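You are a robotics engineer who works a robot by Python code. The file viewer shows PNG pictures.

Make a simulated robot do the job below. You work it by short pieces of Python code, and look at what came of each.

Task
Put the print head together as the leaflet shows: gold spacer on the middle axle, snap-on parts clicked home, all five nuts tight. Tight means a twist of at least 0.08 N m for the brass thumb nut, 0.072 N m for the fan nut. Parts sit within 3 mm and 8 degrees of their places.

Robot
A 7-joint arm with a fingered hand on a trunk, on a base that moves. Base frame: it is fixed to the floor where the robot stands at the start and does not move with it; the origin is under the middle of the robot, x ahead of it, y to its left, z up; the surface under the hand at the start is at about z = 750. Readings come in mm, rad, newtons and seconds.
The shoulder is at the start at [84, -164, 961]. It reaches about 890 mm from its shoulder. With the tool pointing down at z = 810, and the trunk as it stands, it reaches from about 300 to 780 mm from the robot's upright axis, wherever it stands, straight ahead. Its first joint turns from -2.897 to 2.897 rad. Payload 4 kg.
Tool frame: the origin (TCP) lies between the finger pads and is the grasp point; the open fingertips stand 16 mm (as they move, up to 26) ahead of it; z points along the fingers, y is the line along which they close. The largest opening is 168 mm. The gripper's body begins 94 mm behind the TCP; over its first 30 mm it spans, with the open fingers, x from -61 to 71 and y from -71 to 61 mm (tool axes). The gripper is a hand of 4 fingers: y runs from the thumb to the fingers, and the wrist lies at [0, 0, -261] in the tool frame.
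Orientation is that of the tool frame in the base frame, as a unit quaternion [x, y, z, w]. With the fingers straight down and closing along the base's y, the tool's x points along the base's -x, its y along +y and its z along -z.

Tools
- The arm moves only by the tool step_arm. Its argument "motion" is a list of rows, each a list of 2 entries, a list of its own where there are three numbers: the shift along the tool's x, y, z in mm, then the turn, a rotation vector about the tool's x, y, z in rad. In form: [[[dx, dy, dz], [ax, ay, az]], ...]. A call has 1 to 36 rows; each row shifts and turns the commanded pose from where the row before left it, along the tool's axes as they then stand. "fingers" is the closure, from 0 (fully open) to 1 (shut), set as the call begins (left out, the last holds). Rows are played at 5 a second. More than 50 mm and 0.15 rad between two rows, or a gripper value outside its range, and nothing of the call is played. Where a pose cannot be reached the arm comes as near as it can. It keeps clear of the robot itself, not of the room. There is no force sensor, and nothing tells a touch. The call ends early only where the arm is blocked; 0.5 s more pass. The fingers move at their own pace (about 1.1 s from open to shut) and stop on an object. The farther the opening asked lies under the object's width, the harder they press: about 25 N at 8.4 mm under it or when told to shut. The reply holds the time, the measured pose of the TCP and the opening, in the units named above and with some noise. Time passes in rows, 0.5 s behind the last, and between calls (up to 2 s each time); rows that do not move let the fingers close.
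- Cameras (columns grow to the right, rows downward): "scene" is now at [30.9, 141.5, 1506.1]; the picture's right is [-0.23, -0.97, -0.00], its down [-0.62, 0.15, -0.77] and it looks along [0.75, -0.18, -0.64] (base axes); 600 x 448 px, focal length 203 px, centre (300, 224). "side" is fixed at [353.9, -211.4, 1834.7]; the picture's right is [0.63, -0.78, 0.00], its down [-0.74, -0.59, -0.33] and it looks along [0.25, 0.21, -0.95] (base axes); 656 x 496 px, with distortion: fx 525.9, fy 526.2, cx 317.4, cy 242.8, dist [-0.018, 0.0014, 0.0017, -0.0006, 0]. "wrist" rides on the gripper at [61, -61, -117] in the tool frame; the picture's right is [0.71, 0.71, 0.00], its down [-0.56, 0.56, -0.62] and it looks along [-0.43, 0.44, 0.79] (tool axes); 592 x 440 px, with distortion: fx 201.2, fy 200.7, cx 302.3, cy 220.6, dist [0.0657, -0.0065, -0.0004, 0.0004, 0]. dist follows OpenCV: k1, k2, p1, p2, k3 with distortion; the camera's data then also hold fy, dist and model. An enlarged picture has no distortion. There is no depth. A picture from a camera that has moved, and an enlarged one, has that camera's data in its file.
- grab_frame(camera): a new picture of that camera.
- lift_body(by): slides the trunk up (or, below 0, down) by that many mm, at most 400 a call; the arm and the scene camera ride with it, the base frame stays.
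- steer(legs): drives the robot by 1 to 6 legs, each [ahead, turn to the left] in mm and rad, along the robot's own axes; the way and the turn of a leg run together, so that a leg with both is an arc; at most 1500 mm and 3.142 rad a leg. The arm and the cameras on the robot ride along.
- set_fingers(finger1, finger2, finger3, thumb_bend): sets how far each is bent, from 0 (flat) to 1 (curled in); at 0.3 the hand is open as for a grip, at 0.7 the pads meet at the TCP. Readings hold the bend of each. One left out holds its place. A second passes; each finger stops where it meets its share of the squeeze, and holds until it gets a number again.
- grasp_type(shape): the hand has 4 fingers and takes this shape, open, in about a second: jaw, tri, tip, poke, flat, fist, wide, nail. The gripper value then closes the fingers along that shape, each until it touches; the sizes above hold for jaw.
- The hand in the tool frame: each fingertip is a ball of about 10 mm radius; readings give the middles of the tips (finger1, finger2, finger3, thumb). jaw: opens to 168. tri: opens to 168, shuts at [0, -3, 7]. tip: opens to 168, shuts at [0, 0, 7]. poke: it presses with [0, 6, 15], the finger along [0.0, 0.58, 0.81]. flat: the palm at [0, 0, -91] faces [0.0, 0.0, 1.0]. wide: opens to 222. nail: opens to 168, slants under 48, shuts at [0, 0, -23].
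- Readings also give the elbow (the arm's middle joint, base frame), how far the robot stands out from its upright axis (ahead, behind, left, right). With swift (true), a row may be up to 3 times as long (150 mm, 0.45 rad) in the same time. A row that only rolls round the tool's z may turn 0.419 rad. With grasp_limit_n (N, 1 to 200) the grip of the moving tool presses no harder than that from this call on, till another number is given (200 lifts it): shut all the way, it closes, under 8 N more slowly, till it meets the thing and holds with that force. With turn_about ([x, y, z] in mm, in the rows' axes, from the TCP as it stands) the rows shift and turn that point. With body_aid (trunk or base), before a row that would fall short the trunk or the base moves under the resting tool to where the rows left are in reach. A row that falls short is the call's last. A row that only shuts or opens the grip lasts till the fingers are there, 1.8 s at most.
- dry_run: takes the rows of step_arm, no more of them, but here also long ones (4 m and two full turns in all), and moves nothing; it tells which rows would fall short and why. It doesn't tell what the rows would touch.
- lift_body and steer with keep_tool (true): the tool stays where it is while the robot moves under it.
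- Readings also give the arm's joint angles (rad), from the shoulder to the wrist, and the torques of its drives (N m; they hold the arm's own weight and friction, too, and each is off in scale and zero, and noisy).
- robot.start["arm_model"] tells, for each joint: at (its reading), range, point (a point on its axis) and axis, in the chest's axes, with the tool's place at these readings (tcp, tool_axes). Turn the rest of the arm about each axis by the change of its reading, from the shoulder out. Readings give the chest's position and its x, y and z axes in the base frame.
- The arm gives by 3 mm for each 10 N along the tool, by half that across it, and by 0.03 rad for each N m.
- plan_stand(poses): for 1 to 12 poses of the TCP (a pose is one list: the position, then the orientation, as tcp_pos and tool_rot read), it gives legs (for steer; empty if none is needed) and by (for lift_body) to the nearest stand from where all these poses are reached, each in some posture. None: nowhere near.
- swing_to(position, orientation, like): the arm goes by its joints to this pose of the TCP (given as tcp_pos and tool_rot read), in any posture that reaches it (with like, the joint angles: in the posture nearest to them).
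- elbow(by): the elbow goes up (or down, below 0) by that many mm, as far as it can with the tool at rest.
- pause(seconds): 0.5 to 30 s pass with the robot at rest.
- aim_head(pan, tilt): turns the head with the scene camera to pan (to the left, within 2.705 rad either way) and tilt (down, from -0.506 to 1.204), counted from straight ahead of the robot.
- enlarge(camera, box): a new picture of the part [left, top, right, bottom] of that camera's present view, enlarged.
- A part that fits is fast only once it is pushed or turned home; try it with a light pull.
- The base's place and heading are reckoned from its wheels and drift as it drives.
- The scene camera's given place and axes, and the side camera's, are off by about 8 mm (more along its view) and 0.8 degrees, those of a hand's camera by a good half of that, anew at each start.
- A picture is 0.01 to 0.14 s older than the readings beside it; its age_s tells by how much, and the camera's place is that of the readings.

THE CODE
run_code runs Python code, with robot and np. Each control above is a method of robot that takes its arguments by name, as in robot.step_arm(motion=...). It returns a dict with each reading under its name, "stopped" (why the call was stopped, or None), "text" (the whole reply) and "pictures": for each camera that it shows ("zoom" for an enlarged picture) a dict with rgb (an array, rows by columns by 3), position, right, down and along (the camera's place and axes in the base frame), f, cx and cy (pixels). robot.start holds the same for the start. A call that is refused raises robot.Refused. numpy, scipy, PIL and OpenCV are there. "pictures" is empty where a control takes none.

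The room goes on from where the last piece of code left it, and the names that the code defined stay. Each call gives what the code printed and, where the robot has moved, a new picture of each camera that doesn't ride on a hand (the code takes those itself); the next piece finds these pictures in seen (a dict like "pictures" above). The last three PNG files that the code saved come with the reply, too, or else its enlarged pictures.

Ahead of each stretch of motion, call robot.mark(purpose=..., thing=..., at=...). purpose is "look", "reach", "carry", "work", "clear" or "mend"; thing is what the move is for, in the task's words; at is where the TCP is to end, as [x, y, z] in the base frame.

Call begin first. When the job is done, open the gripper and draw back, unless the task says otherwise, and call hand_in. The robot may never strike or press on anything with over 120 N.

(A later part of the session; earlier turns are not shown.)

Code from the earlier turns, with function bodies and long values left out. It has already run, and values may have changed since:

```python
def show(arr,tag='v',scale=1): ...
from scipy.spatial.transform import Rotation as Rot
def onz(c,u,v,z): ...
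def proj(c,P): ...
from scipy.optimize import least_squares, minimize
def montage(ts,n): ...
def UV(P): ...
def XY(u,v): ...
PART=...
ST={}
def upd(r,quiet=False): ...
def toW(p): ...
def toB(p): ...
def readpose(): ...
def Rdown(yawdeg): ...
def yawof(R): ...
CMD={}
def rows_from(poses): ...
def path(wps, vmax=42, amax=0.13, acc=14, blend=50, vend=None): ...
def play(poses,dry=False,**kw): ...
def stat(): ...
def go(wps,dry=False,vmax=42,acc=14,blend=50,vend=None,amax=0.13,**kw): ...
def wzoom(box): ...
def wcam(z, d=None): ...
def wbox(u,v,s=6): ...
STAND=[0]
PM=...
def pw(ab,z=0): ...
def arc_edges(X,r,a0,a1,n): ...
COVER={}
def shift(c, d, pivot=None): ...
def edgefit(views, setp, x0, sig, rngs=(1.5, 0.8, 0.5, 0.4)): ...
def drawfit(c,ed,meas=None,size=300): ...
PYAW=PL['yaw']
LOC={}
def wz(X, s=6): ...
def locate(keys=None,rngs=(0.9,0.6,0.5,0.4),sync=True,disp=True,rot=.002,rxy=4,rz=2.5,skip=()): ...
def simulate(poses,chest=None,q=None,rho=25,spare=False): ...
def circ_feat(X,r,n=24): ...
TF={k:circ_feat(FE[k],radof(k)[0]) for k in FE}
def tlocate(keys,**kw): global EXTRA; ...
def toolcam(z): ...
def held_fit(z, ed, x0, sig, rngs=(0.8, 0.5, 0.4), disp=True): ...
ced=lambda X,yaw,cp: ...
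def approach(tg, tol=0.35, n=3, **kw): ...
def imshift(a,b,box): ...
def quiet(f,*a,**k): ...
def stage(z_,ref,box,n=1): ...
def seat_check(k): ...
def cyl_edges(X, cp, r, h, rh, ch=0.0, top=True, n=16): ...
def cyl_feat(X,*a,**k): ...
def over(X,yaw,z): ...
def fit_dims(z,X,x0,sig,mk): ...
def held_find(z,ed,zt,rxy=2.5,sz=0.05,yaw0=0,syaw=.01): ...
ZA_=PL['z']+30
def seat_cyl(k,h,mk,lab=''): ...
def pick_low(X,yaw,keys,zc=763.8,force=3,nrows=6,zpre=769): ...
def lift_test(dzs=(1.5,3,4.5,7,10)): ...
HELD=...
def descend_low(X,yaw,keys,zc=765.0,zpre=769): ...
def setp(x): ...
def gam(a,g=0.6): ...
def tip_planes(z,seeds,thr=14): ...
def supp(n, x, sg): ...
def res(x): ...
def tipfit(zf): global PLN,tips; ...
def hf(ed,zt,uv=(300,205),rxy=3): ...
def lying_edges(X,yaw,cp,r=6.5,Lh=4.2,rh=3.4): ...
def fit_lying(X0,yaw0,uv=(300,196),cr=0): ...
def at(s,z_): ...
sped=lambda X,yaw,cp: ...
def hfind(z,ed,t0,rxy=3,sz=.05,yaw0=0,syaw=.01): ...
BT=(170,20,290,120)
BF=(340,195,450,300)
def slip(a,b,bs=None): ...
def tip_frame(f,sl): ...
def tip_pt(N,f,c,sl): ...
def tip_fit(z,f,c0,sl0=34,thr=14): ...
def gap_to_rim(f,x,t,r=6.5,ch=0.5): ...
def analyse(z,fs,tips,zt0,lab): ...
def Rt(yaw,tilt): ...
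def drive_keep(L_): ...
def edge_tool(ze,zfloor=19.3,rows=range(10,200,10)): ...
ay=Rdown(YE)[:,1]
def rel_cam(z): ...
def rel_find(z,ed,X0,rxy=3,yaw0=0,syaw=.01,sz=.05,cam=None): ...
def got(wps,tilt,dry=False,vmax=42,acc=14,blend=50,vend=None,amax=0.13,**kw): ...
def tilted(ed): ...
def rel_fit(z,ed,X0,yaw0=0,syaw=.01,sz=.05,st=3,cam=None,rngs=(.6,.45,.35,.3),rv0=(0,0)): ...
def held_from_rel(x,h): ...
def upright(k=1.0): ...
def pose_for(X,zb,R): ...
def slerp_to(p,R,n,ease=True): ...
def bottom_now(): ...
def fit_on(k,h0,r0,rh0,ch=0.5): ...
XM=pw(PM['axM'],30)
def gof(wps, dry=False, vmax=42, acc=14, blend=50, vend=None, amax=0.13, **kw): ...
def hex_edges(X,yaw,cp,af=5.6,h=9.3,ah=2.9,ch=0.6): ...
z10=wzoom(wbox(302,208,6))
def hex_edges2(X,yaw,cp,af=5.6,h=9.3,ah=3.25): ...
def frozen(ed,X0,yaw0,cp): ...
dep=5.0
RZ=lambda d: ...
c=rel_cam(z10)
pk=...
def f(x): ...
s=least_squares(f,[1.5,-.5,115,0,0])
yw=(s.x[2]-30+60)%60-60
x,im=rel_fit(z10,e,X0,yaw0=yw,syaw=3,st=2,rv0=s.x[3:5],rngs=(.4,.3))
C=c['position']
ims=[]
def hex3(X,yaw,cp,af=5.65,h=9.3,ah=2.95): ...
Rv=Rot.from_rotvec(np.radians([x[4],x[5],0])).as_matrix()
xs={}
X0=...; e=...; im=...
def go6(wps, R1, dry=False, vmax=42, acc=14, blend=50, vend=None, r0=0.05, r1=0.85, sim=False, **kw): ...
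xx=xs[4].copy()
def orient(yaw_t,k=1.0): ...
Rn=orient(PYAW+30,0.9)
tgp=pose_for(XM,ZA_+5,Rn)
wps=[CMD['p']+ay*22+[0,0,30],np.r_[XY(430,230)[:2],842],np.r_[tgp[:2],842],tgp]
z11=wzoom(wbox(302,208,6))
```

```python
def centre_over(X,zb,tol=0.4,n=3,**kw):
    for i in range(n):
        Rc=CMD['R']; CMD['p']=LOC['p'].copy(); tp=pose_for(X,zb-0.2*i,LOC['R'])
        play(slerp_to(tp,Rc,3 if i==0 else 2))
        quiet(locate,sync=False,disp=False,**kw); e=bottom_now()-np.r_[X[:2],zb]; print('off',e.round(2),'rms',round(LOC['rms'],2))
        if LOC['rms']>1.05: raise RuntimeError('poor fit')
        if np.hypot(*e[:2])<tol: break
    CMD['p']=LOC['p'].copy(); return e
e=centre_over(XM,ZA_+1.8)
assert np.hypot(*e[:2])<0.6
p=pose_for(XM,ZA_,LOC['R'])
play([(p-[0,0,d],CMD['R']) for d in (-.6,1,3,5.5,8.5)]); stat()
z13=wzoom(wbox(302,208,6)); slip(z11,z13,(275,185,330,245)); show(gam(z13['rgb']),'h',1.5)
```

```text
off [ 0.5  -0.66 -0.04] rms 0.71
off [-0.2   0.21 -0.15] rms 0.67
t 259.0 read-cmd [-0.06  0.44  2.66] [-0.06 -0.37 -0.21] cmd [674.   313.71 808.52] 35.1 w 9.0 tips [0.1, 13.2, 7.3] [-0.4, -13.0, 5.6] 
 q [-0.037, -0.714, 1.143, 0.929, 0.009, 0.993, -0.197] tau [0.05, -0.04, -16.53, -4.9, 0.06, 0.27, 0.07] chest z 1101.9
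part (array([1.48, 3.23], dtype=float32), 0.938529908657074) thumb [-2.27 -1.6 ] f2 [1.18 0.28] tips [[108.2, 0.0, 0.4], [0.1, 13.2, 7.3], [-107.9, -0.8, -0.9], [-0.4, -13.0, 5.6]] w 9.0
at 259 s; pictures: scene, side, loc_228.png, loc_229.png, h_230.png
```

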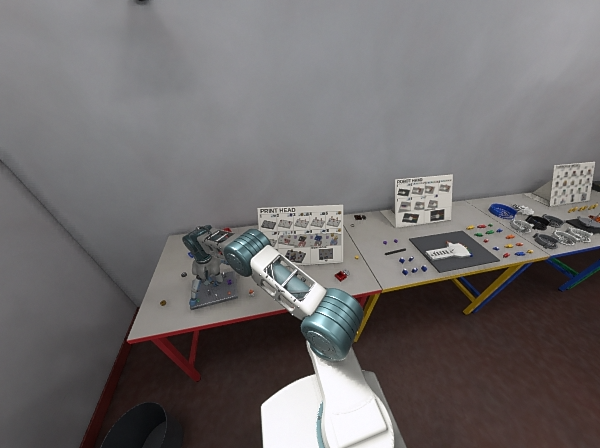

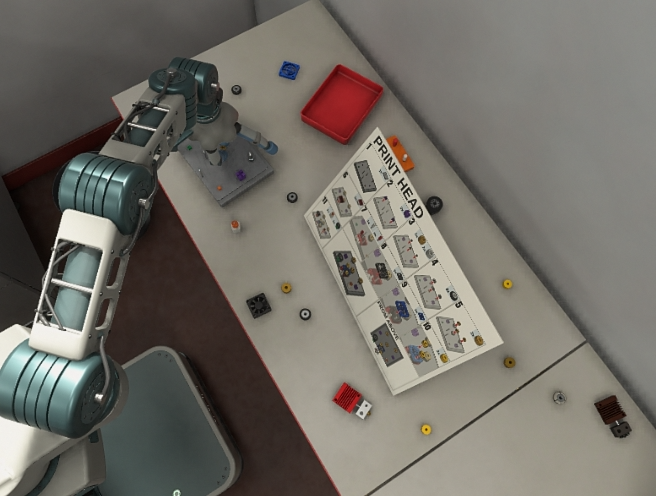

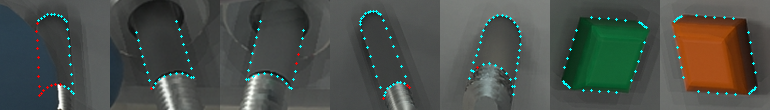

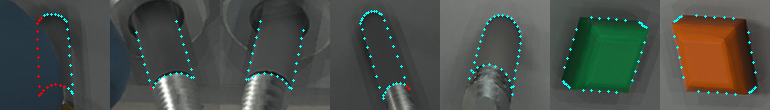

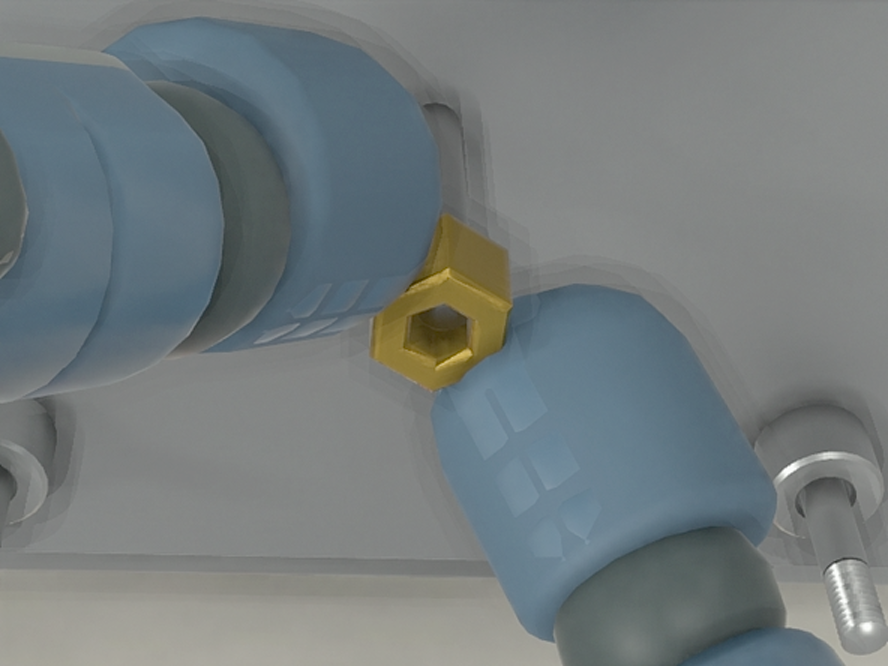

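```python
p,R=quiet(locate,sync=False,disp=False); print(p,p-CMD['p'],bottom_now()-XM, R@HELD['axis'])
cam=shift(wcam(z13),LOC['x']); X0=p+R@HELD['top']; d=R@HELD['xdir']; yw=np.degrees(np.arctan2(d[1],d[0])); print(X0-XM,yw)
e=frozen(hex3,X0,yw,cam['position'])
x,im=rel_fit(z13,e,X0+[0,0,.4],yaw0=yw,syaw=3,st=4,cam=cam,rngs=(.6,.4,.3)); print(x[:3]-XM); show(gam(im),'h',1.8)
```

```text
[674.2  312.83 810.38] [ 0.2  -0.88  1.86] [ 0.21 -0.87 -6.64] [-0.02 -0.01  1.  ]
[-0.02 -0.99  2.65] 15.514178757964975
rel [674.69 313.11 806.86  15.15   2.53   3.69] n 27 rms 0.91
[ 0.21 -0.81  3.05]
at 259 s; pictures: loc_231.png, h_232.png
```

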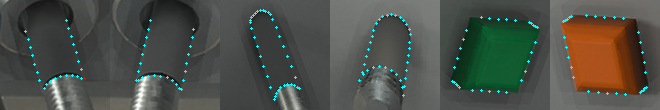

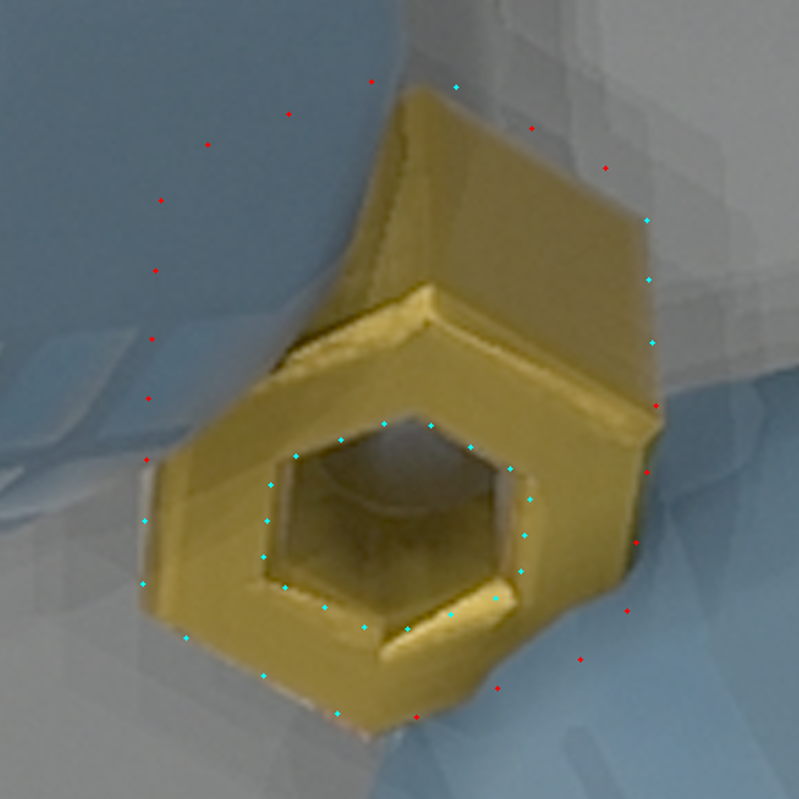

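```python
p0=CMD['p']+[-.15,0.75,0]
play([(p0+[0,0,d],CMD['R']) for d in (.5,-1,-3.5,-6)]); stat()
z14=wzoom(wbox(302,208,6)); slip(z13,z14,(275,185,330,245)); p,R=quiet(locate,sync=False,disp=False); print(p-CMD['p'],bottom_now()-XM); show(gam(z14['rgb']),'h',1.5)
```

```text
t 260.0 read-cmd [ 0.6  -0.2   1.06] [-0.   -0.27 -0.36] cmd [673.85 314.46 802.52] 35.1 w 9.0 tips [0.1, 13.2, 7.3] [-0.4, -13.0, 5.6] 
 q [-0.042, -0.709, 1.159, 0.925, 0.01, 0.981, -0.197] tau [-0.7, -0.41, -17.0, -5.24, -0.16, 0.07, 0.02] chest z 1101.9
part (array([-69.17,  -2.06], dtype=float32), 0.06263434141874313) thumb [-0.13 -0.09] f2 [ 0.22 -0.28] tips [[108.2, 0.0, 0.4], [0.1, 13.2, 7.3], [-107.9, -0.8, -0.9], [-0.4, -13.0, 5.6]] w 9.0
[-0.02 -0.91  0.08] [ -0.18  -0.16 -14.42]
at 260 s; pictures: scene, side, loc_233.png, h_234.png
```

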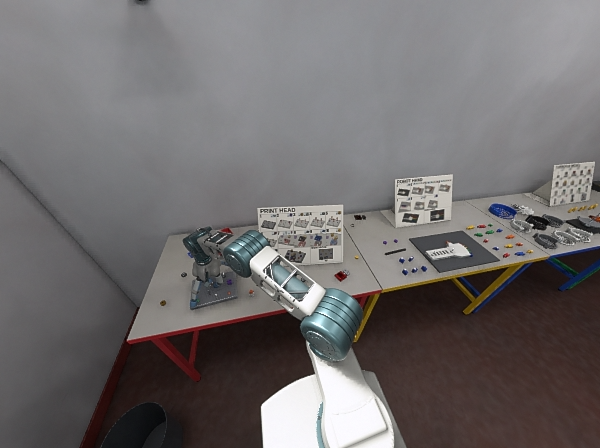

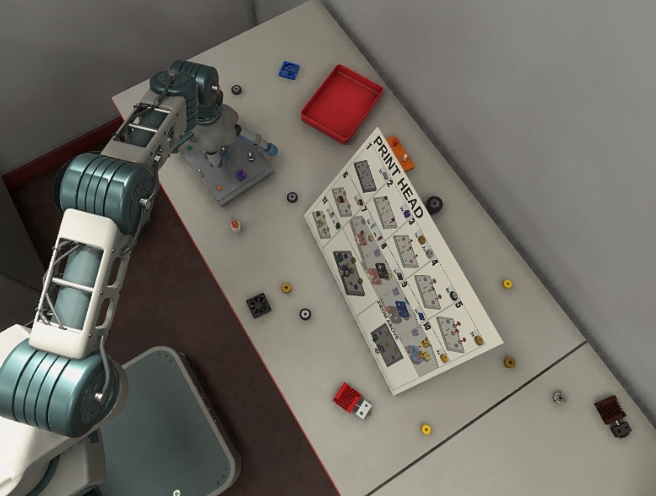

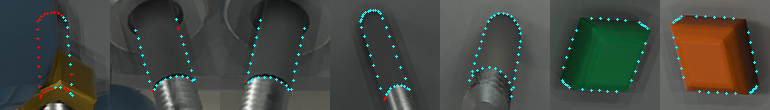

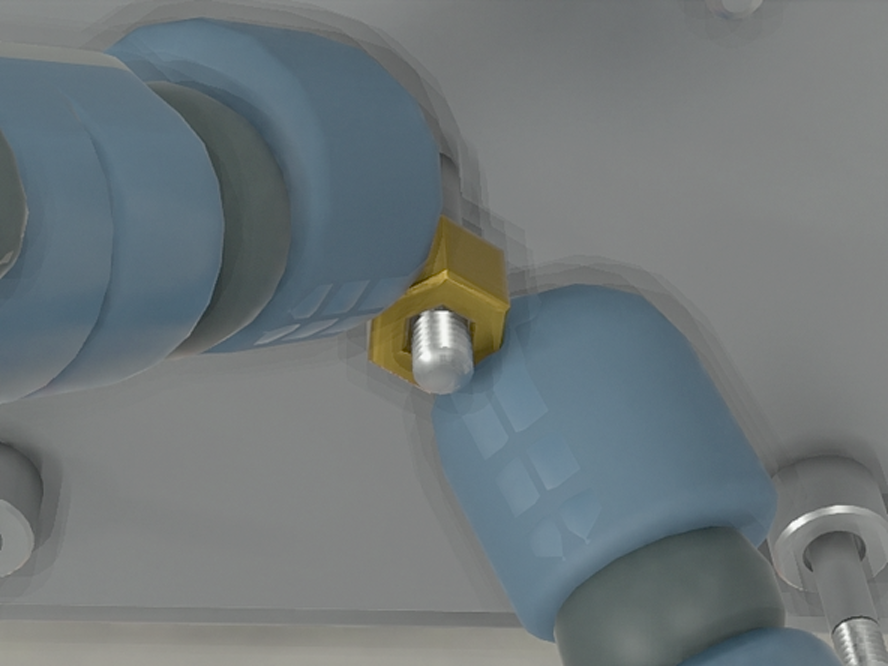

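```python
p=CMD['p'].copy()
play([(p-[0,0,d],CMD['R']) for d in (2.5,5.2,7.0)])
robot.mark(purpose='clear',thing='gold spacer',at=list(toB(p+[0,0,35])))
play([(p-[0,0,7],CMD['R'])]*2+[(p+[0,0,d],CMD['R']) for d in (-3,8,22,34)],fingers=0.8,grasp_limit_n=25); stat()
COVER['axM']=9.3; p_,R_=quiet(locate,sync=False,disp=False)
z=wz(pw(PM['axM'],5)); X0=pw(PM['axM'],9.3); e=frozen(hex_edges,X0,PYAW+30,z['position'])
x,im=rel_fit(z,e,X0,yaw0=PYAW+30,syaw=8,st=.1,sz=.3,cam=z,rngs=(.9,.6,.4,.3)); print(x[:3]-X0,x[3]-PYAW-30); show(gam(im),'h',1.5)
```

```text
t 263.6 read-cmd [-0.41  0.47  1.16] [ 0.05 -0.43 -0.36] cmd [673.85 314.46 836.52] 35.1 w 33.2 tips [0.4, 26.8, 7.0] [-0.7, -26.7, 7.9] 
 q [-0.038, -0.714, 1.082, 0.946, 0.01, 1.037, -0.197] tau [-0.29, 0.13, -16.76, -5.76, 0.08, 0.02, 0.01] chest z 1101.9
rel [674.59 314.04 783.07  18.87   0.01  -0.  ] n 26 rms 1.17
[ 0.1   0.12 -0.04] 2.947248078455246
at 264 s; pictures: scene, side, loc_235.png, h_236.png
```

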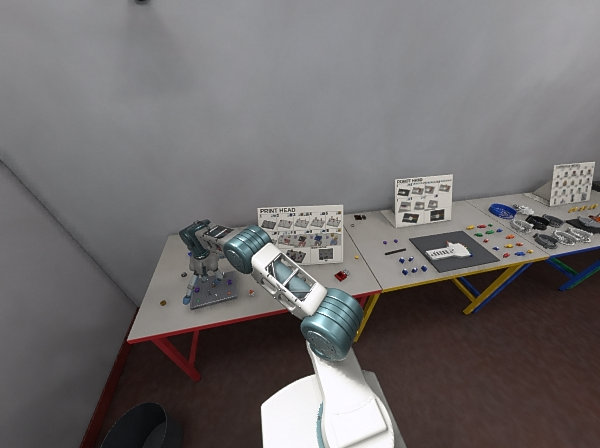

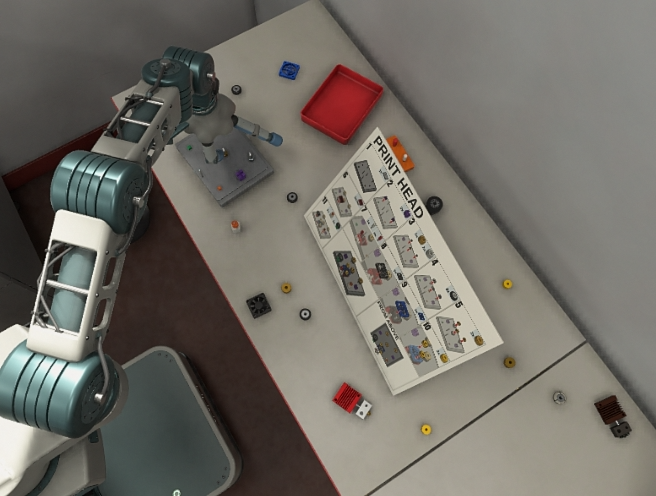

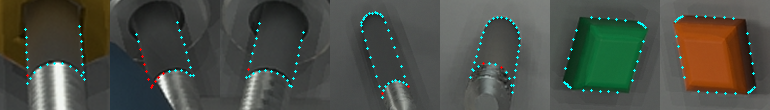

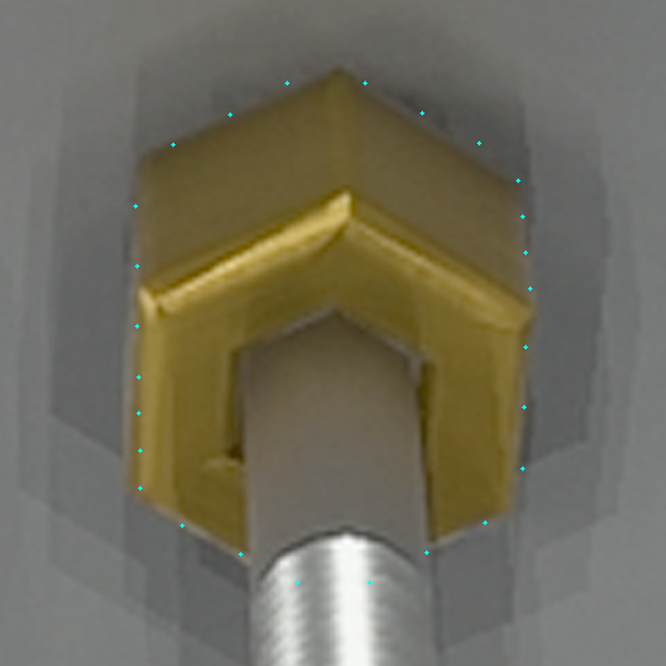

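```python
W1=np.array(PART['wheel1'],float)
robot.mark(purpose='reach',thing='first wheel',at=list(toB(np.r_[W1[:2],768])))
CMD['p']=LOC['p'].copy(); R0=CMD['R'].copy()
def drive2(L_):
    p0,Ra=readpose(); off=CMD['p']-p0; Rc=CMD['R']
    r=upd(robot.steer(legs=[[L_,0]])); STAND[0]+=1
    p,Rb=readpose(); CMD['p']=p+off; CMD['R']=RZ(yawof(Rb)-yawof(Ra))@Rc
    print('base',ST['robot x, y, heading'],UV(toW(np.r_[ST['robot x, y, heading'][:2],0]))); stat(); return r
drive2(228)
upd(robot.grasp_type(shape='jaw'))
YW=PYAW+15
go6([np.r_[W1[:2],825],np.r_[W1[:2],790]],Rdown(YW),fingers=0.76,vend=5,blend=30,r1=.7)
print(TF['wheel1'][0]); LOC['bias']=np.zeros(3)
z=wzoom(wbox(300,192,6)); w=robot.grab_frame(camera='wrist')['pictures']['wrist']; show(np.hstack([gam(w['rgb']),gam(z['rgb'])[:440]]),'w',1.6)
```

```text
base [188.1, 91.5, -0.336] [148.69 145.61]
t 265.4 read-cmd [0.53 0.79 0.05] [-0.05 -0.37 -0.37] cmd [898.81 234.53 837.5 ] 35.1 w 33.2 tips [0.4, 26.8, 7.0] [-0.7, -26.7, 7.9] 
 q [-0.042, -0.712, 1.084, 0.944, 0.01, 1.038, -0.195] tau [0.75, -0.03, -17.1, -5.49, 0.14, -0.18, -0.02] chest z 1101.4
t 268.6 read-cmd [1.55 0.71 0.51] [ 0.06 -0.33 -0.36] cmd [827.26 420.26 790.  ] 0.9 w 41.1 tips [0.3, 28.3, 6.0] [0.1, -27.8, 5.5] 
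 q [-0.476, -0.532, 1.269, 0.757, 0.009, 1.112, 0.656] tau [0.04, -0.46, -17.85, -5.43, -0.08, -0.06, 0.03] chest z 1101.4
[827.26 420.26 759.04]
at 269 s; pictures: scene, side, w_237.png
```

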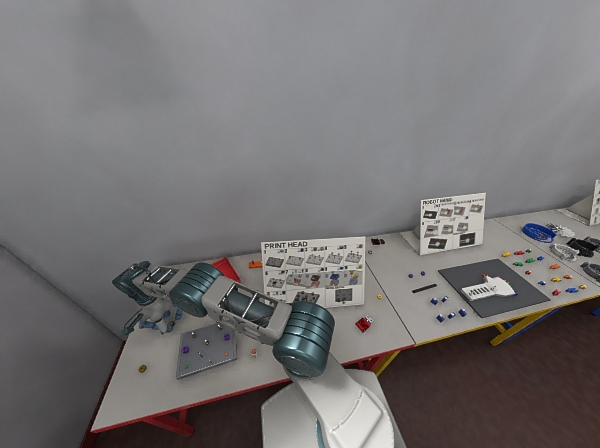

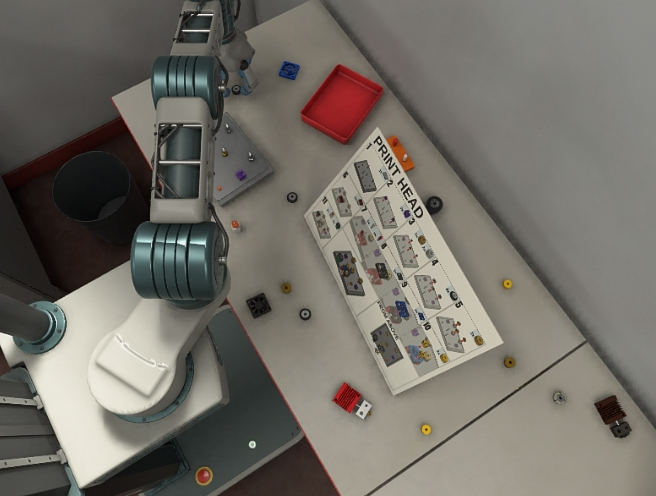

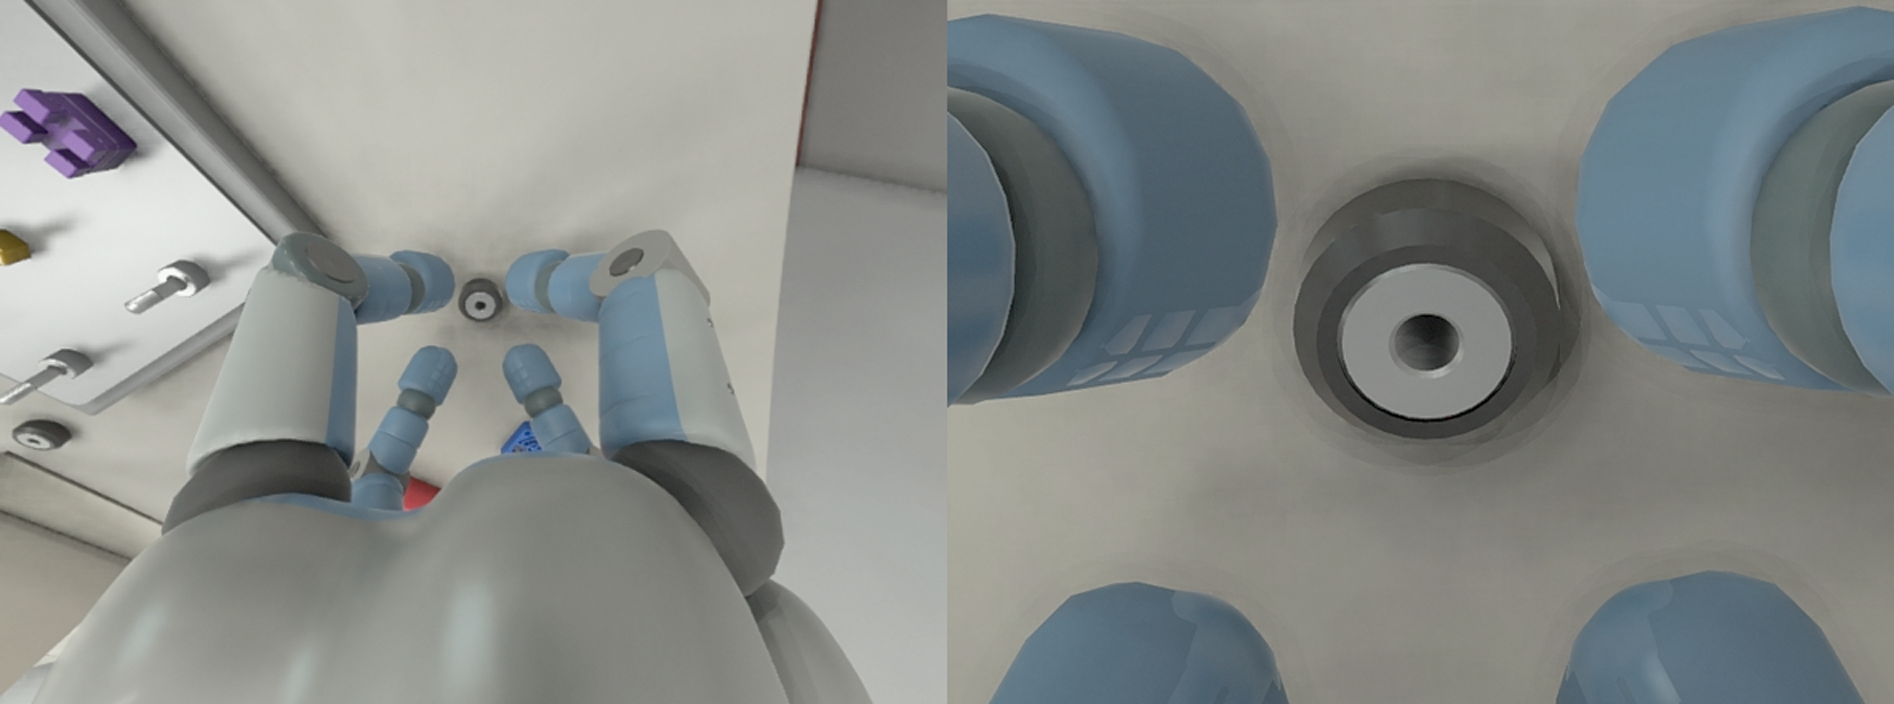

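```python
p,R=locate(sync=False,disp=False,rxy=5); cam=shift(wcam(z),LOC['x']); st_={}
def wheel_prof(x,cp):
    X=x[:3]; d=(cp-X)[:2]; a=np.arctan2(d[1],d[0])
    parts=[arc_edges(X,x[3],0,2*np.pi*(1-1/16),16),arc_edges(X,x[4],0,2*np.pi*(1-1/20),20),arc_edges(X,x[5],a-1.4,a+1.4,12),arc_edges(X-[0,0,x[7]],x[6],a-1.3,a+1.3,12),arc_edges(X-[0,0,x[8]],x[6],a-1.1,a+1.1,12)]
    P=np.concatenate([q[0] for q in parts]); return P,np.concatenate([q[1] for q in parts]),np.ones(len(P),bool)
X0=onz(cam,(1426-947)/1.6,345/1.6,758); print(X0)
def setp(x): st_['x']=x
e=lambda cp:wheel_prof(st_['x'],cp)
x,s,meas=edgefit([((lambda x:cam),e,False)],setp,np.r_[X0,3.3,7.5,9.8,12,2.8,7.6],np.array([1,1,.05,.5,.5,.5,.5,1,1]),rngs=(.7,.5,.35)); print(x.round(2),np.sqrt(np.mean(s.fun**2)))
show(gam(drawfit(cam,e,meas[0],800)),'f')
```

```text
sight [827.18 419.13 789.2 ] yaw 0.47 tilt [0.85 0.02] | -cmd [-0.08 -1.13 -0.8 ] -0.45 | -read [-1.63 -1.84 -1.31] 
   fix [-3.19 -0.41  0.56 -0.01 -0.41 -0.17] sd [0.35 0.13 0.31] {'axL': 23, 'axR': 24, 'clipL': 38} rms 0.85
[827.7  418.22 758.  ]
[827.61 418.38 758.     2.89   7.73   9.73  12.01   2.34   8.3 ] 0.6261336469420989
at 269 s; pictures: loc_238.png, f_239.png
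```

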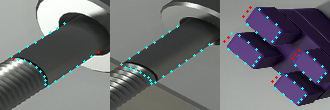

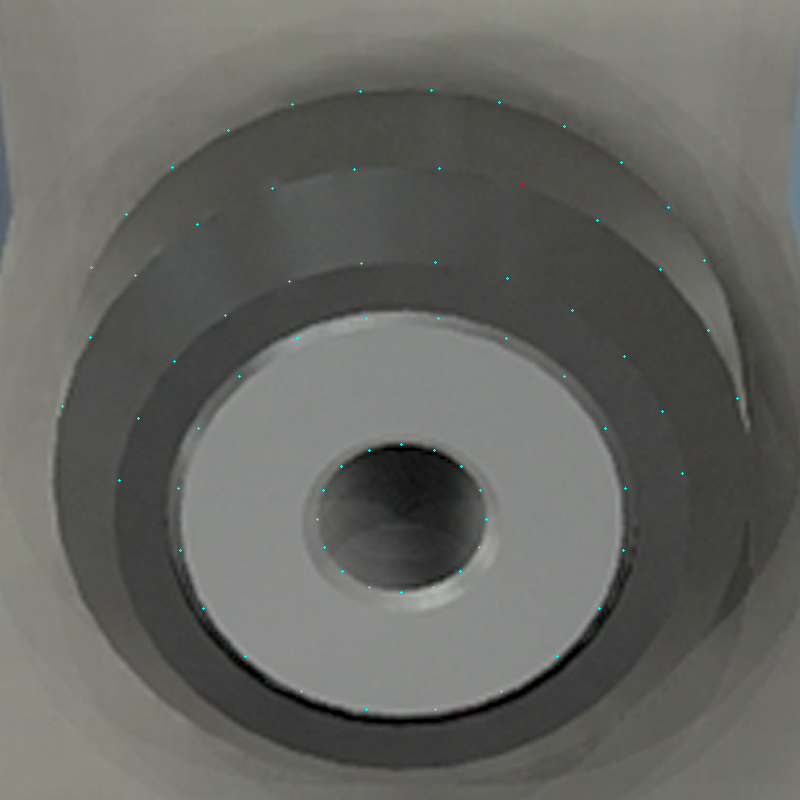

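```python
WH=10.8
def wheel_edges(X,yaw,cp):
    d=(cp-X)[:2]; a=np.arctan2(d[1],d[0])
    parts=[arc_edges(X-[0,0,.2],2.89,0,2*np.pi*(1-1/14),14),arc_edges(X,7.73,0,2*np.pi*(1-1/24),24),arc_edges(X-[0,0,8.3],12.0,a-.9,a+.9,9)]
    P=np.concatenate([q[0] for q in parts]); return P,np.concatenate([q[1] for q in parts]),np.ones(len(P),bool)
CMD['p']=0.7*LOC['p']+0.3*readpose()[0]; W1=x[:3].copy(); pt=np.r_[W1[:2],768.6]-Rdown(YW)@np.array([-.1,-.3,0])
go([(np.r_[pt[:2],778],YW),(pt,YW)],vmax=8,acc=5,blend=5,vend=2.5); print(readpose()[0],ST['fingertips'])
z=wzoom(wbox(300,207,6)); x,im=rel_find(z,wheel_edges,np.r_[0,0,758-readpose()[0][2]],rxy=3); show(np.hstack([gam(z['rgb']),gam(im)]),'h',1.2)
```

```text
t 269.9 read-cmd [ 1.61  1.61 -1.99] [ 0.06 -0.33 -0.36] cmd [827.91 418.49 768.6 ] 0.9 w 41.1 tips [0.5, 30.2, 6.8] [0.3, -29.9, 6.3] 
 q [-0.478, -0.527, 1.319, 0.726, 0.007, 1.091, 0.653] tau [-0.36, -0.17, -17.44, -5.4, 0.0, -0.08, 0.02] chest z 1098.1
[829.51 420.09 766.61] [[29.3, -0.6, 6.8], [0.5, 30.2, 6.8], [-29.5, 0.3, 6.9], [0.3, -29.9, 6.3]]
rel [-1.18  0.09 -8.61  0.  ] along tool [ 0.11 -1.18  8.61] n 47 rms 0.69
at 270 s; pictures: scene, side, h_240.png
```

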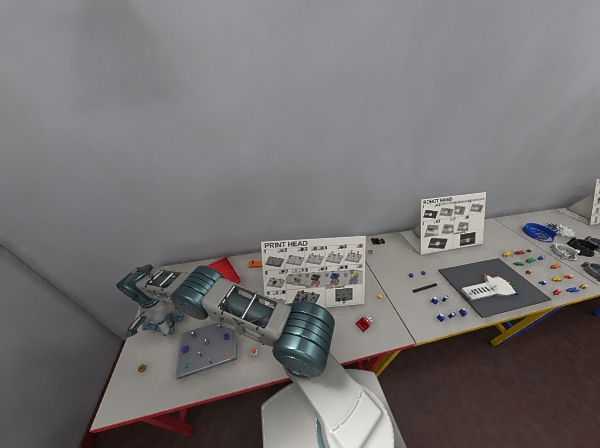

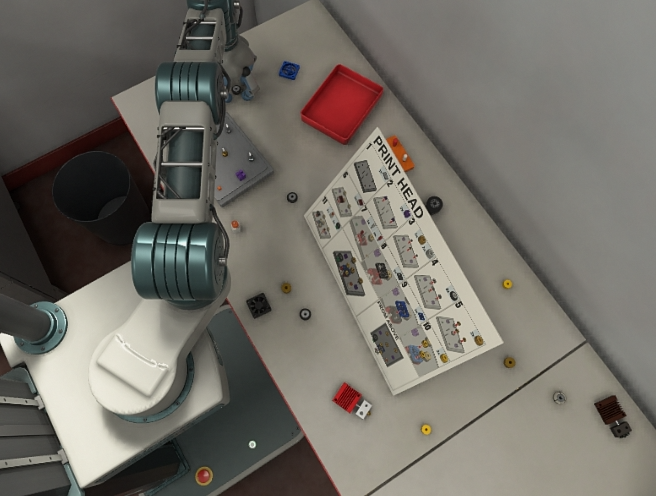

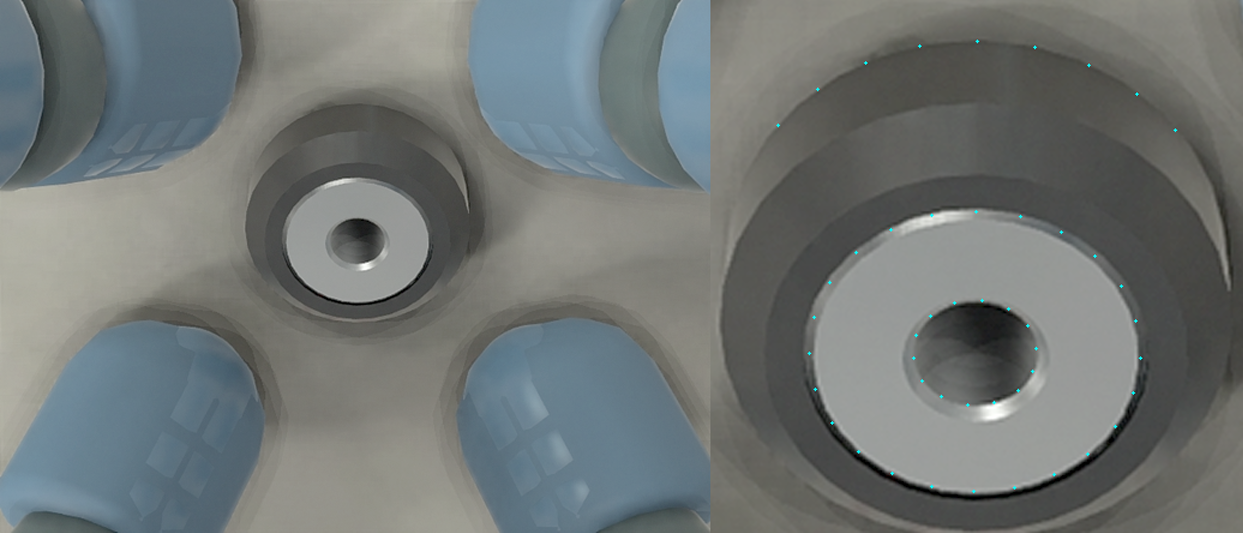

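```python
import inspect
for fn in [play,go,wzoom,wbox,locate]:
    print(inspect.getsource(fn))
z=wzoom(wbox(300,205,3)); 
show(z['rgb'])
print(ST['fingertips'],ST['bend'],ST['joint torques'])
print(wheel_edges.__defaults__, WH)
```

```text
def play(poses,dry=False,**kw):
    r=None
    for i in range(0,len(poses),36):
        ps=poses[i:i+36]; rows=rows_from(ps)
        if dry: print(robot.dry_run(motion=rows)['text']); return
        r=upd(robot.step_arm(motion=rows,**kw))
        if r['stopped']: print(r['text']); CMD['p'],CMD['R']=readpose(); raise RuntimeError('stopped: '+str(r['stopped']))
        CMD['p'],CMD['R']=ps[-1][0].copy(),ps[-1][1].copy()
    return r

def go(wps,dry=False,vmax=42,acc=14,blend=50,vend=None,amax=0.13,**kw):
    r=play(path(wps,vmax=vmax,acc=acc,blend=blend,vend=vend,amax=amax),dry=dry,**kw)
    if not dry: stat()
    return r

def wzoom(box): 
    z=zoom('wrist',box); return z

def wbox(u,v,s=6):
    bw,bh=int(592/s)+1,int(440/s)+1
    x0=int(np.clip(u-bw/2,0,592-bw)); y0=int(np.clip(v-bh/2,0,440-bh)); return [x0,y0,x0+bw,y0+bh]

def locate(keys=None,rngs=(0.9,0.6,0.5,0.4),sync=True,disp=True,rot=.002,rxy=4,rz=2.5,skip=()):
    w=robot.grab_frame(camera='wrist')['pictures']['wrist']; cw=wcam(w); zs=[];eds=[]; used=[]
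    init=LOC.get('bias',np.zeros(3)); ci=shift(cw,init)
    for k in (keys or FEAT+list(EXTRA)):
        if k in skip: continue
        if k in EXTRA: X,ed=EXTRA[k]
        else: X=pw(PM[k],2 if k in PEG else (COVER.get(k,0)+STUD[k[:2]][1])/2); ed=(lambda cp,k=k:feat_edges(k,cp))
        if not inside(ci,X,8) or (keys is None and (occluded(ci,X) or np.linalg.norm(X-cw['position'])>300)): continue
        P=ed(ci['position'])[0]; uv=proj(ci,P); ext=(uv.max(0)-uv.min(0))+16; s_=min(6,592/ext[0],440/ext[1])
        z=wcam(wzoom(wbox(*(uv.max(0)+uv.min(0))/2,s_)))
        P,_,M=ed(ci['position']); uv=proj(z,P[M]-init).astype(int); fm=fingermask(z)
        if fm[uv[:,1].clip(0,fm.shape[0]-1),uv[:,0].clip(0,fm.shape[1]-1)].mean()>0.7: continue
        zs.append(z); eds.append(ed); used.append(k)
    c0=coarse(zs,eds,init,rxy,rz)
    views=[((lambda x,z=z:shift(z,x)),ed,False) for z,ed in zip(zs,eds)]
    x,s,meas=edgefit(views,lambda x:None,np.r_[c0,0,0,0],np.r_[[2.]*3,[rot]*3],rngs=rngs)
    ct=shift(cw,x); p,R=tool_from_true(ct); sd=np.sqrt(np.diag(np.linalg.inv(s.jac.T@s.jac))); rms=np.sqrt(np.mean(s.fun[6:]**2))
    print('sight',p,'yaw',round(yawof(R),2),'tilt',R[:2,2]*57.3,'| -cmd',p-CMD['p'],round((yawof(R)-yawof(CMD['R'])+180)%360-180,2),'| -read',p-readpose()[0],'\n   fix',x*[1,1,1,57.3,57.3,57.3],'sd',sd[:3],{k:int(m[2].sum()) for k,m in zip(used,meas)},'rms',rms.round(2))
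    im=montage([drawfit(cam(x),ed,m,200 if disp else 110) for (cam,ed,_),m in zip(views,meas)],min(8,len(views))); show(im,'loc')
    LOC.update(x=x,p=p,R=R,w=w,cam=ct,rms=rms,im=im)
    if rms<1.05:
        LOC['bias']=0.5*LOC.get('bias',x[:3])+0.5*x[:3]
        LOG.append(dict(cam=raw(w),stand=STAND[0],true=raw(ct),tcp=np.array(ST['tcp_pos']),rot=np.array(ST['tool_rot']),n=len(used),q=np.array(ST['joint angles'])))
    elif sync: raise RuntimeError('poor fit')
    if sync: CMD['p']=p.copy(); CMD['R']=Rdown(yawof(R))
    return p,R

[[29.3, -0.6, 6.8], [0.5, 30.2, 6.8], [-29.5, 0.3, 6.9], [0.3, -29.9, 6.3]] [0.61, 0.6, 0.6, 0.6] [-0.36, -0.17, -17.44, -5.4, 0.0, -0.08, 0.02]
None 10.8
at 270 s; pictures: v_241.png
```

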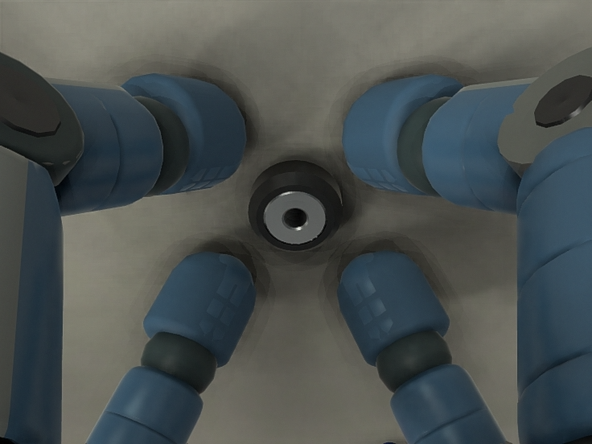

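```python
robot.mark(purpose='reach',thing='first wheel',at=list(toB(CMD['p']+[-0.9,0,-0.8])))
p=CMD['p']+CMD['R']@np.array([0,-0.9,0.8])
play(slerp_to(p,CMD['R'],2)+[(p,CMD['R'])]*6,fingers=1.0,grasp_limit_n=7); stat(); print(ST['fingertips'],ST['bend'])
za=wzoom(wbox(300,205,6)); show(za['rgb'])
```

```text
t 272.3 read-cmd [ 0.61  1.12 -0.89] [ 0.06 -0.5  -0.36] cmd [827.01 418.47 767.8 ] 0.9 w 19.6 tips [0.1, 18.7, 6.6] [-0.8, -18.0, 5.9] 
 q [-0.469, -0.541, 1.314, 0.74, 0.009, 1.082, 0.656] tau [-0.63, -0.26, -16.99, -5.44, -0.1, 0.06, 0.03] chest z 1098.1
[[19.6, 0.1, 5.2], [0.1, 18.7, 6.6], [-17.3, 0.2, 6.1], [-0.8, -18.0, 5.9]] [0.65, 0.65, 0.66, 0.65]
at 272 s; pictures: scene, side, v_242.png
```

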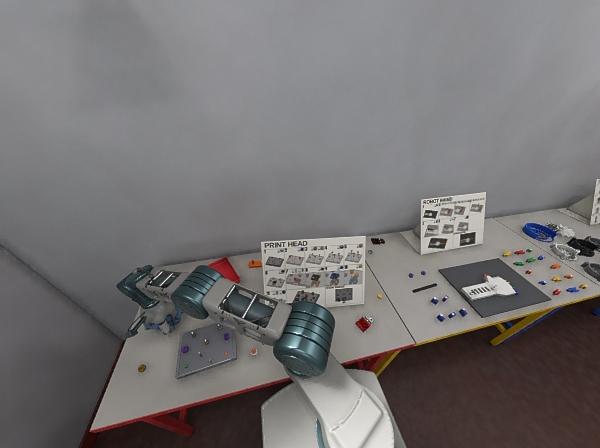

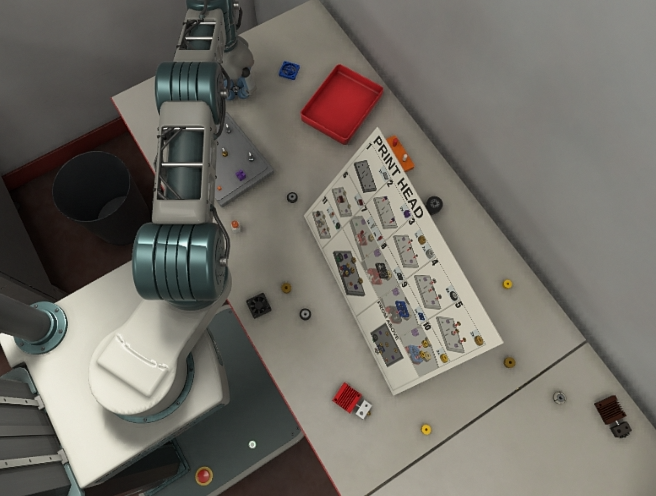

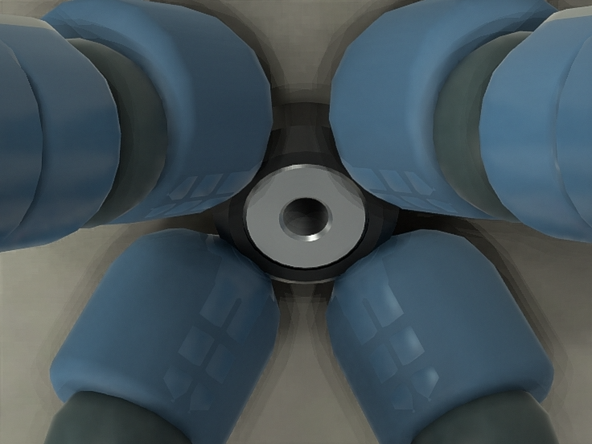

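```python
robot.mark(purpose='carry',thing='first wheel',at=list(toB(pw(PM['axL'],45))))
p=CMD['p'].copy()
play([(p+[0,0,d],CMD['R']) for d in (1,2.5,4.5,7)]); stat(); print(ST['fingertips'],ST['bend'])
zb=wzoom(wbox(300,205,6)); show(montage([za['rgb'],zb['rgb']],2))
BW=(250,165,360,265)
print(BT,BF)
print(imshift(za,zb,BW))
```

```text
t 273.4 read-cmd [0.31 2.31 0.01] [ 0.06 -0.5  -0.28] cmd [827.01 418.47 774.8 ] 0.9 w 19.6 tips [0.1, 18.7, 6.6] [-0.8, -18.0, 5.9] 
 q [-0.463, -0.552, 1.292, 0.754, 0.009, 1.091, 0.66] tau [0.08, -0.12, -17.74, -5.45, 0.1, -0.02, 0.04] chest z 1098.1
[[19.6, 0.1, 5.2], [0.1, 18.7, 6.6], [-17.3, 0.2, 6.1], [-0.8, -18.0, 5.9]] [0.65, 0.65, 0.66, 0.65]
(170, 20, 290, 120) (340, 195, 450, 300)
(array([ 0.  , -0.24], dtype=float32), 0.9440600872039795)
at 273 s; pictures: scene, side, v_243.png
```

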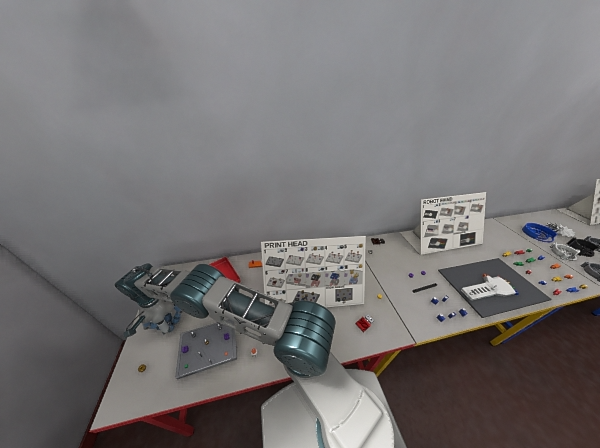

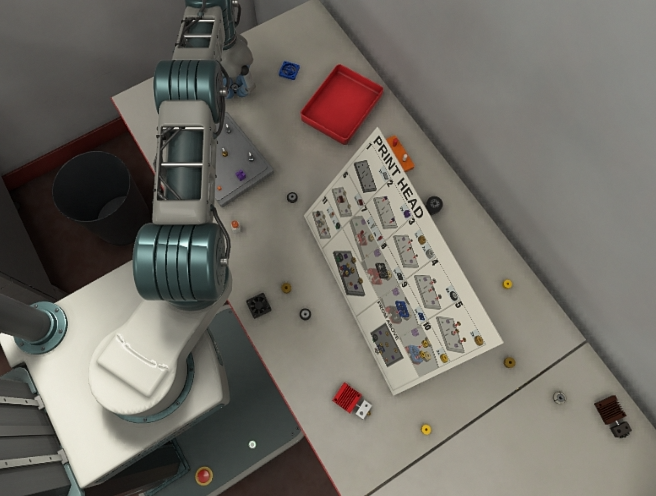

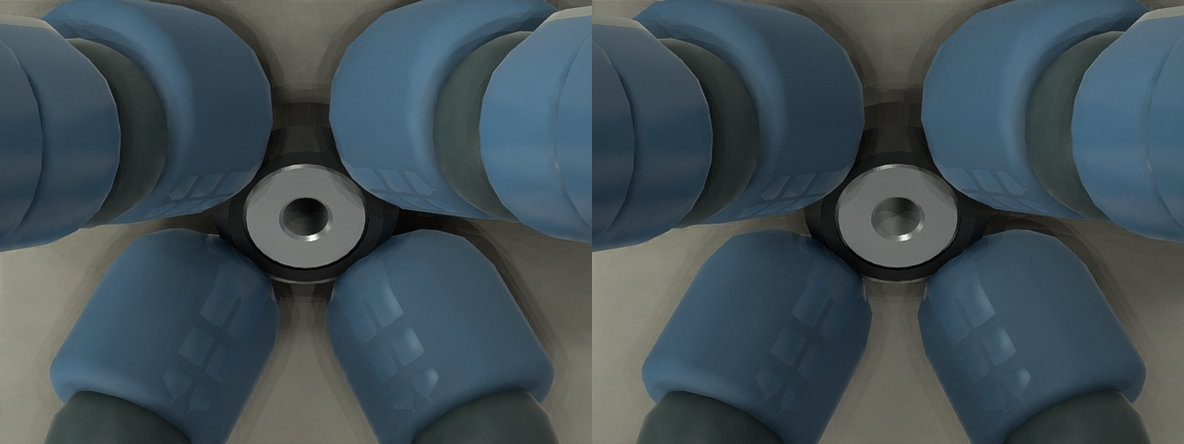

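```python
x,im=rel_fit(zb,wheel_edges,[0,0,-8.6],sz=0.5); 
held_from_rel(x,WH); print(HELD)
XL=pw(PM['axL'],30); print(XL,ZA_)
R=upright(); tp=pose_for(XL,ZA_+6,R); print(tp, np.degrees(Rot.from_matrix(R@CMD['R'].T).as_rotvec()))
show(im)
```

```text
rel [-0.16  0.48 -8.51 -0.   -0.04 -1.26] n 34 rms 0.68
{'t': array([-0.45, -0.25, 10.7 ]), 'yaw': 0, 'top': array([ 0.49, -0.15,  8.51]), 'axis': array([ 0.  , -0.02, -1.  ]), 'h': 10.8, 'xdir': array([-0.02,  1.  , -0.02])}
[724.23 347.84 803.81] 803.805443429435
[724.58 347.35 829.11] [0.04 1.26 0.  ]
at 273 s; pictures: v_244.png
```

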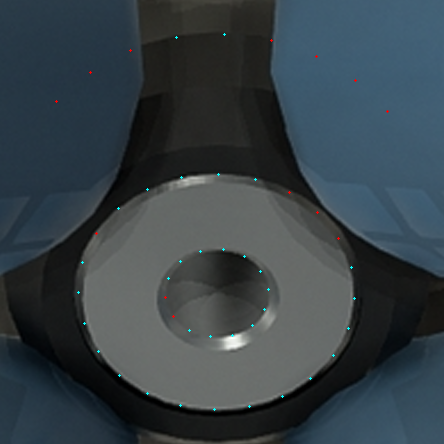

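```python
x,im=rel_find(zb,wheel_edges,[0,0,-8.5],rxy=0,sz=0.3); held_from_rel(np.r_[x,0,0],WH)
R=Rdown(YW); tp=pose_for(XL,ZA_+5.5,R); p=CMD['p']
go([(np.r_[p[:2]+(tp-p)[:2]*0.08,842],YW),(np.r_[tp[:2],842],YW),(tp,YW)],vmax=26,acc=7,blend=30,vend=3)
zc=wzoom(wbox(300,205,6)); print(imshift(zb,zc,BW))
LOC['bias']=np.zeros(3); locate(sync=False,disp=True,rxy=5)
print('off',bottom_now()-XL)
show(zc['rgb'])
```

```text
rel [-0.23  0.55 -8.36  0.  ] along tool [ 0.55 -0.23  8.36] n 35 rms 0.73
t 275.9 read-cmd [-0.27  1.61  0.16] [ 0.14 -0.42 -0.52] cmd [724.46 347.29 828.46] 0.9 w 19.5 tips [0.1, 18.7, 6.6] [-0.8, -18.0, 5.9] 
 q [-0.019, -1.126, 0.848, 1.421, 0.007, 0.869, 0.794] tau [-0.81, 0.1, -15.12, -5.23, -0.05, -0.05, 0.04] chest z 1100.2
(array([0.45, 0.04], dtype=float32), 0.9559246897697449)
sight [722.41 347.88 828.09] yaw 0.48 tilt [ 0.43 -0.06] | -cmd [-2.05  0.59 -0.38] -0.44 | -read [-1.79 -1.02 -0.54] 
   fix [-1.48 -0.02 -0.32  0.    0.   -0.08] sd [0.19 0.13 0.12] {'axL': 9, 'stA': 36, 'stB': 36, 'pegG': 30, 'pegO': 28, 'clipR': 23, 'clipL': 48} rms 0.79
off [-1.9   0.57  5.12]
at 276 s; pictures: scene, side, loc_245.png, v_246.png
```

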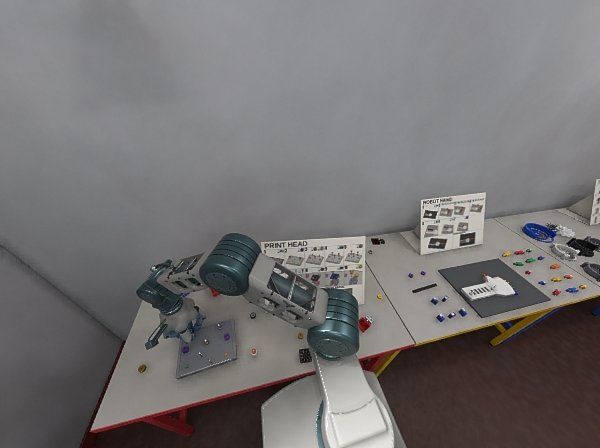

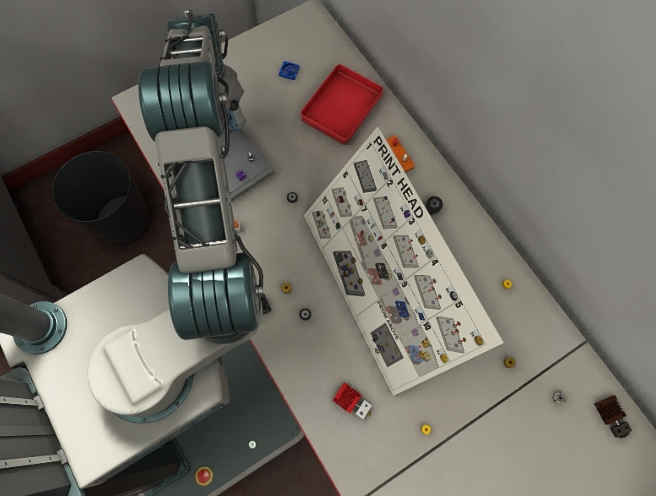

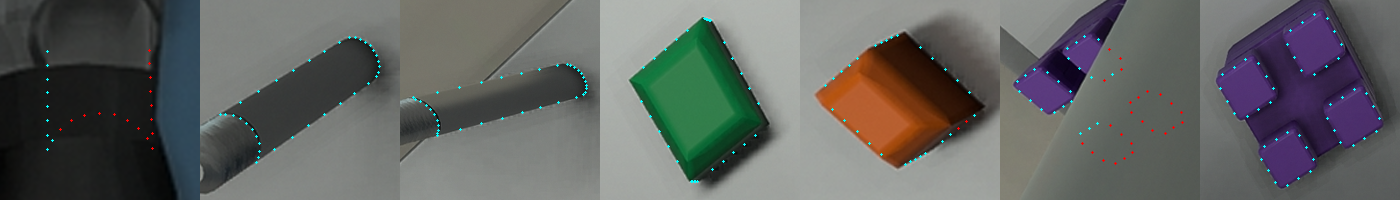

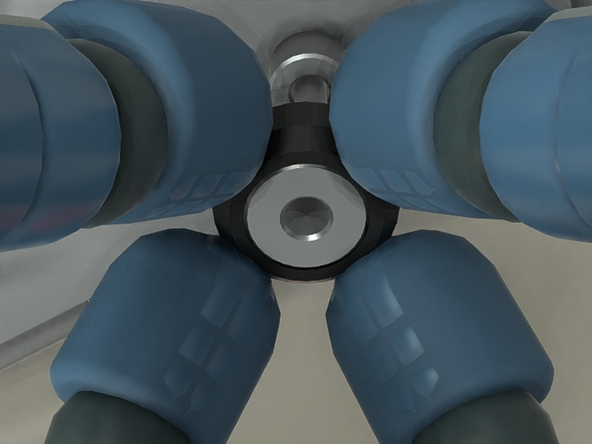

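```python
locate(sync=False,disp=False,skip=('axL',))
e=centre_over(XL,ZA_+1.8,skip=('axL',))
zd=wzoom(wbox(300,205,6)); show(zd['rgb'])
```

```text
sight [722.42 347.84 827.99] yaw 0.47 tilt [ 0.41 -0.06] | -cmd [-2.04  0.54 -0.47] -0.45 | -read [-1.78 -1.06 -0.63] 
   fix [-1.42 -0.05 -0.39  0.01  0.02 -0.09] sd [0.19 0.14 0.13] {'stA': 36, 'stB': 36, 'pegG': 30, 'pegO': 28, 'clipR': 23, 'clipL': 48} rms 0.73
off [ 1.21  0.66 -0.6 ] rms 0.78
off [0.08 0.66 0.22] rms 0.79
off [ 1.89 -0.24 -1.33] rms 0.8
at 279 s; pictures: scene, side, loc_249.png, loc_250.png, v_251.png
```

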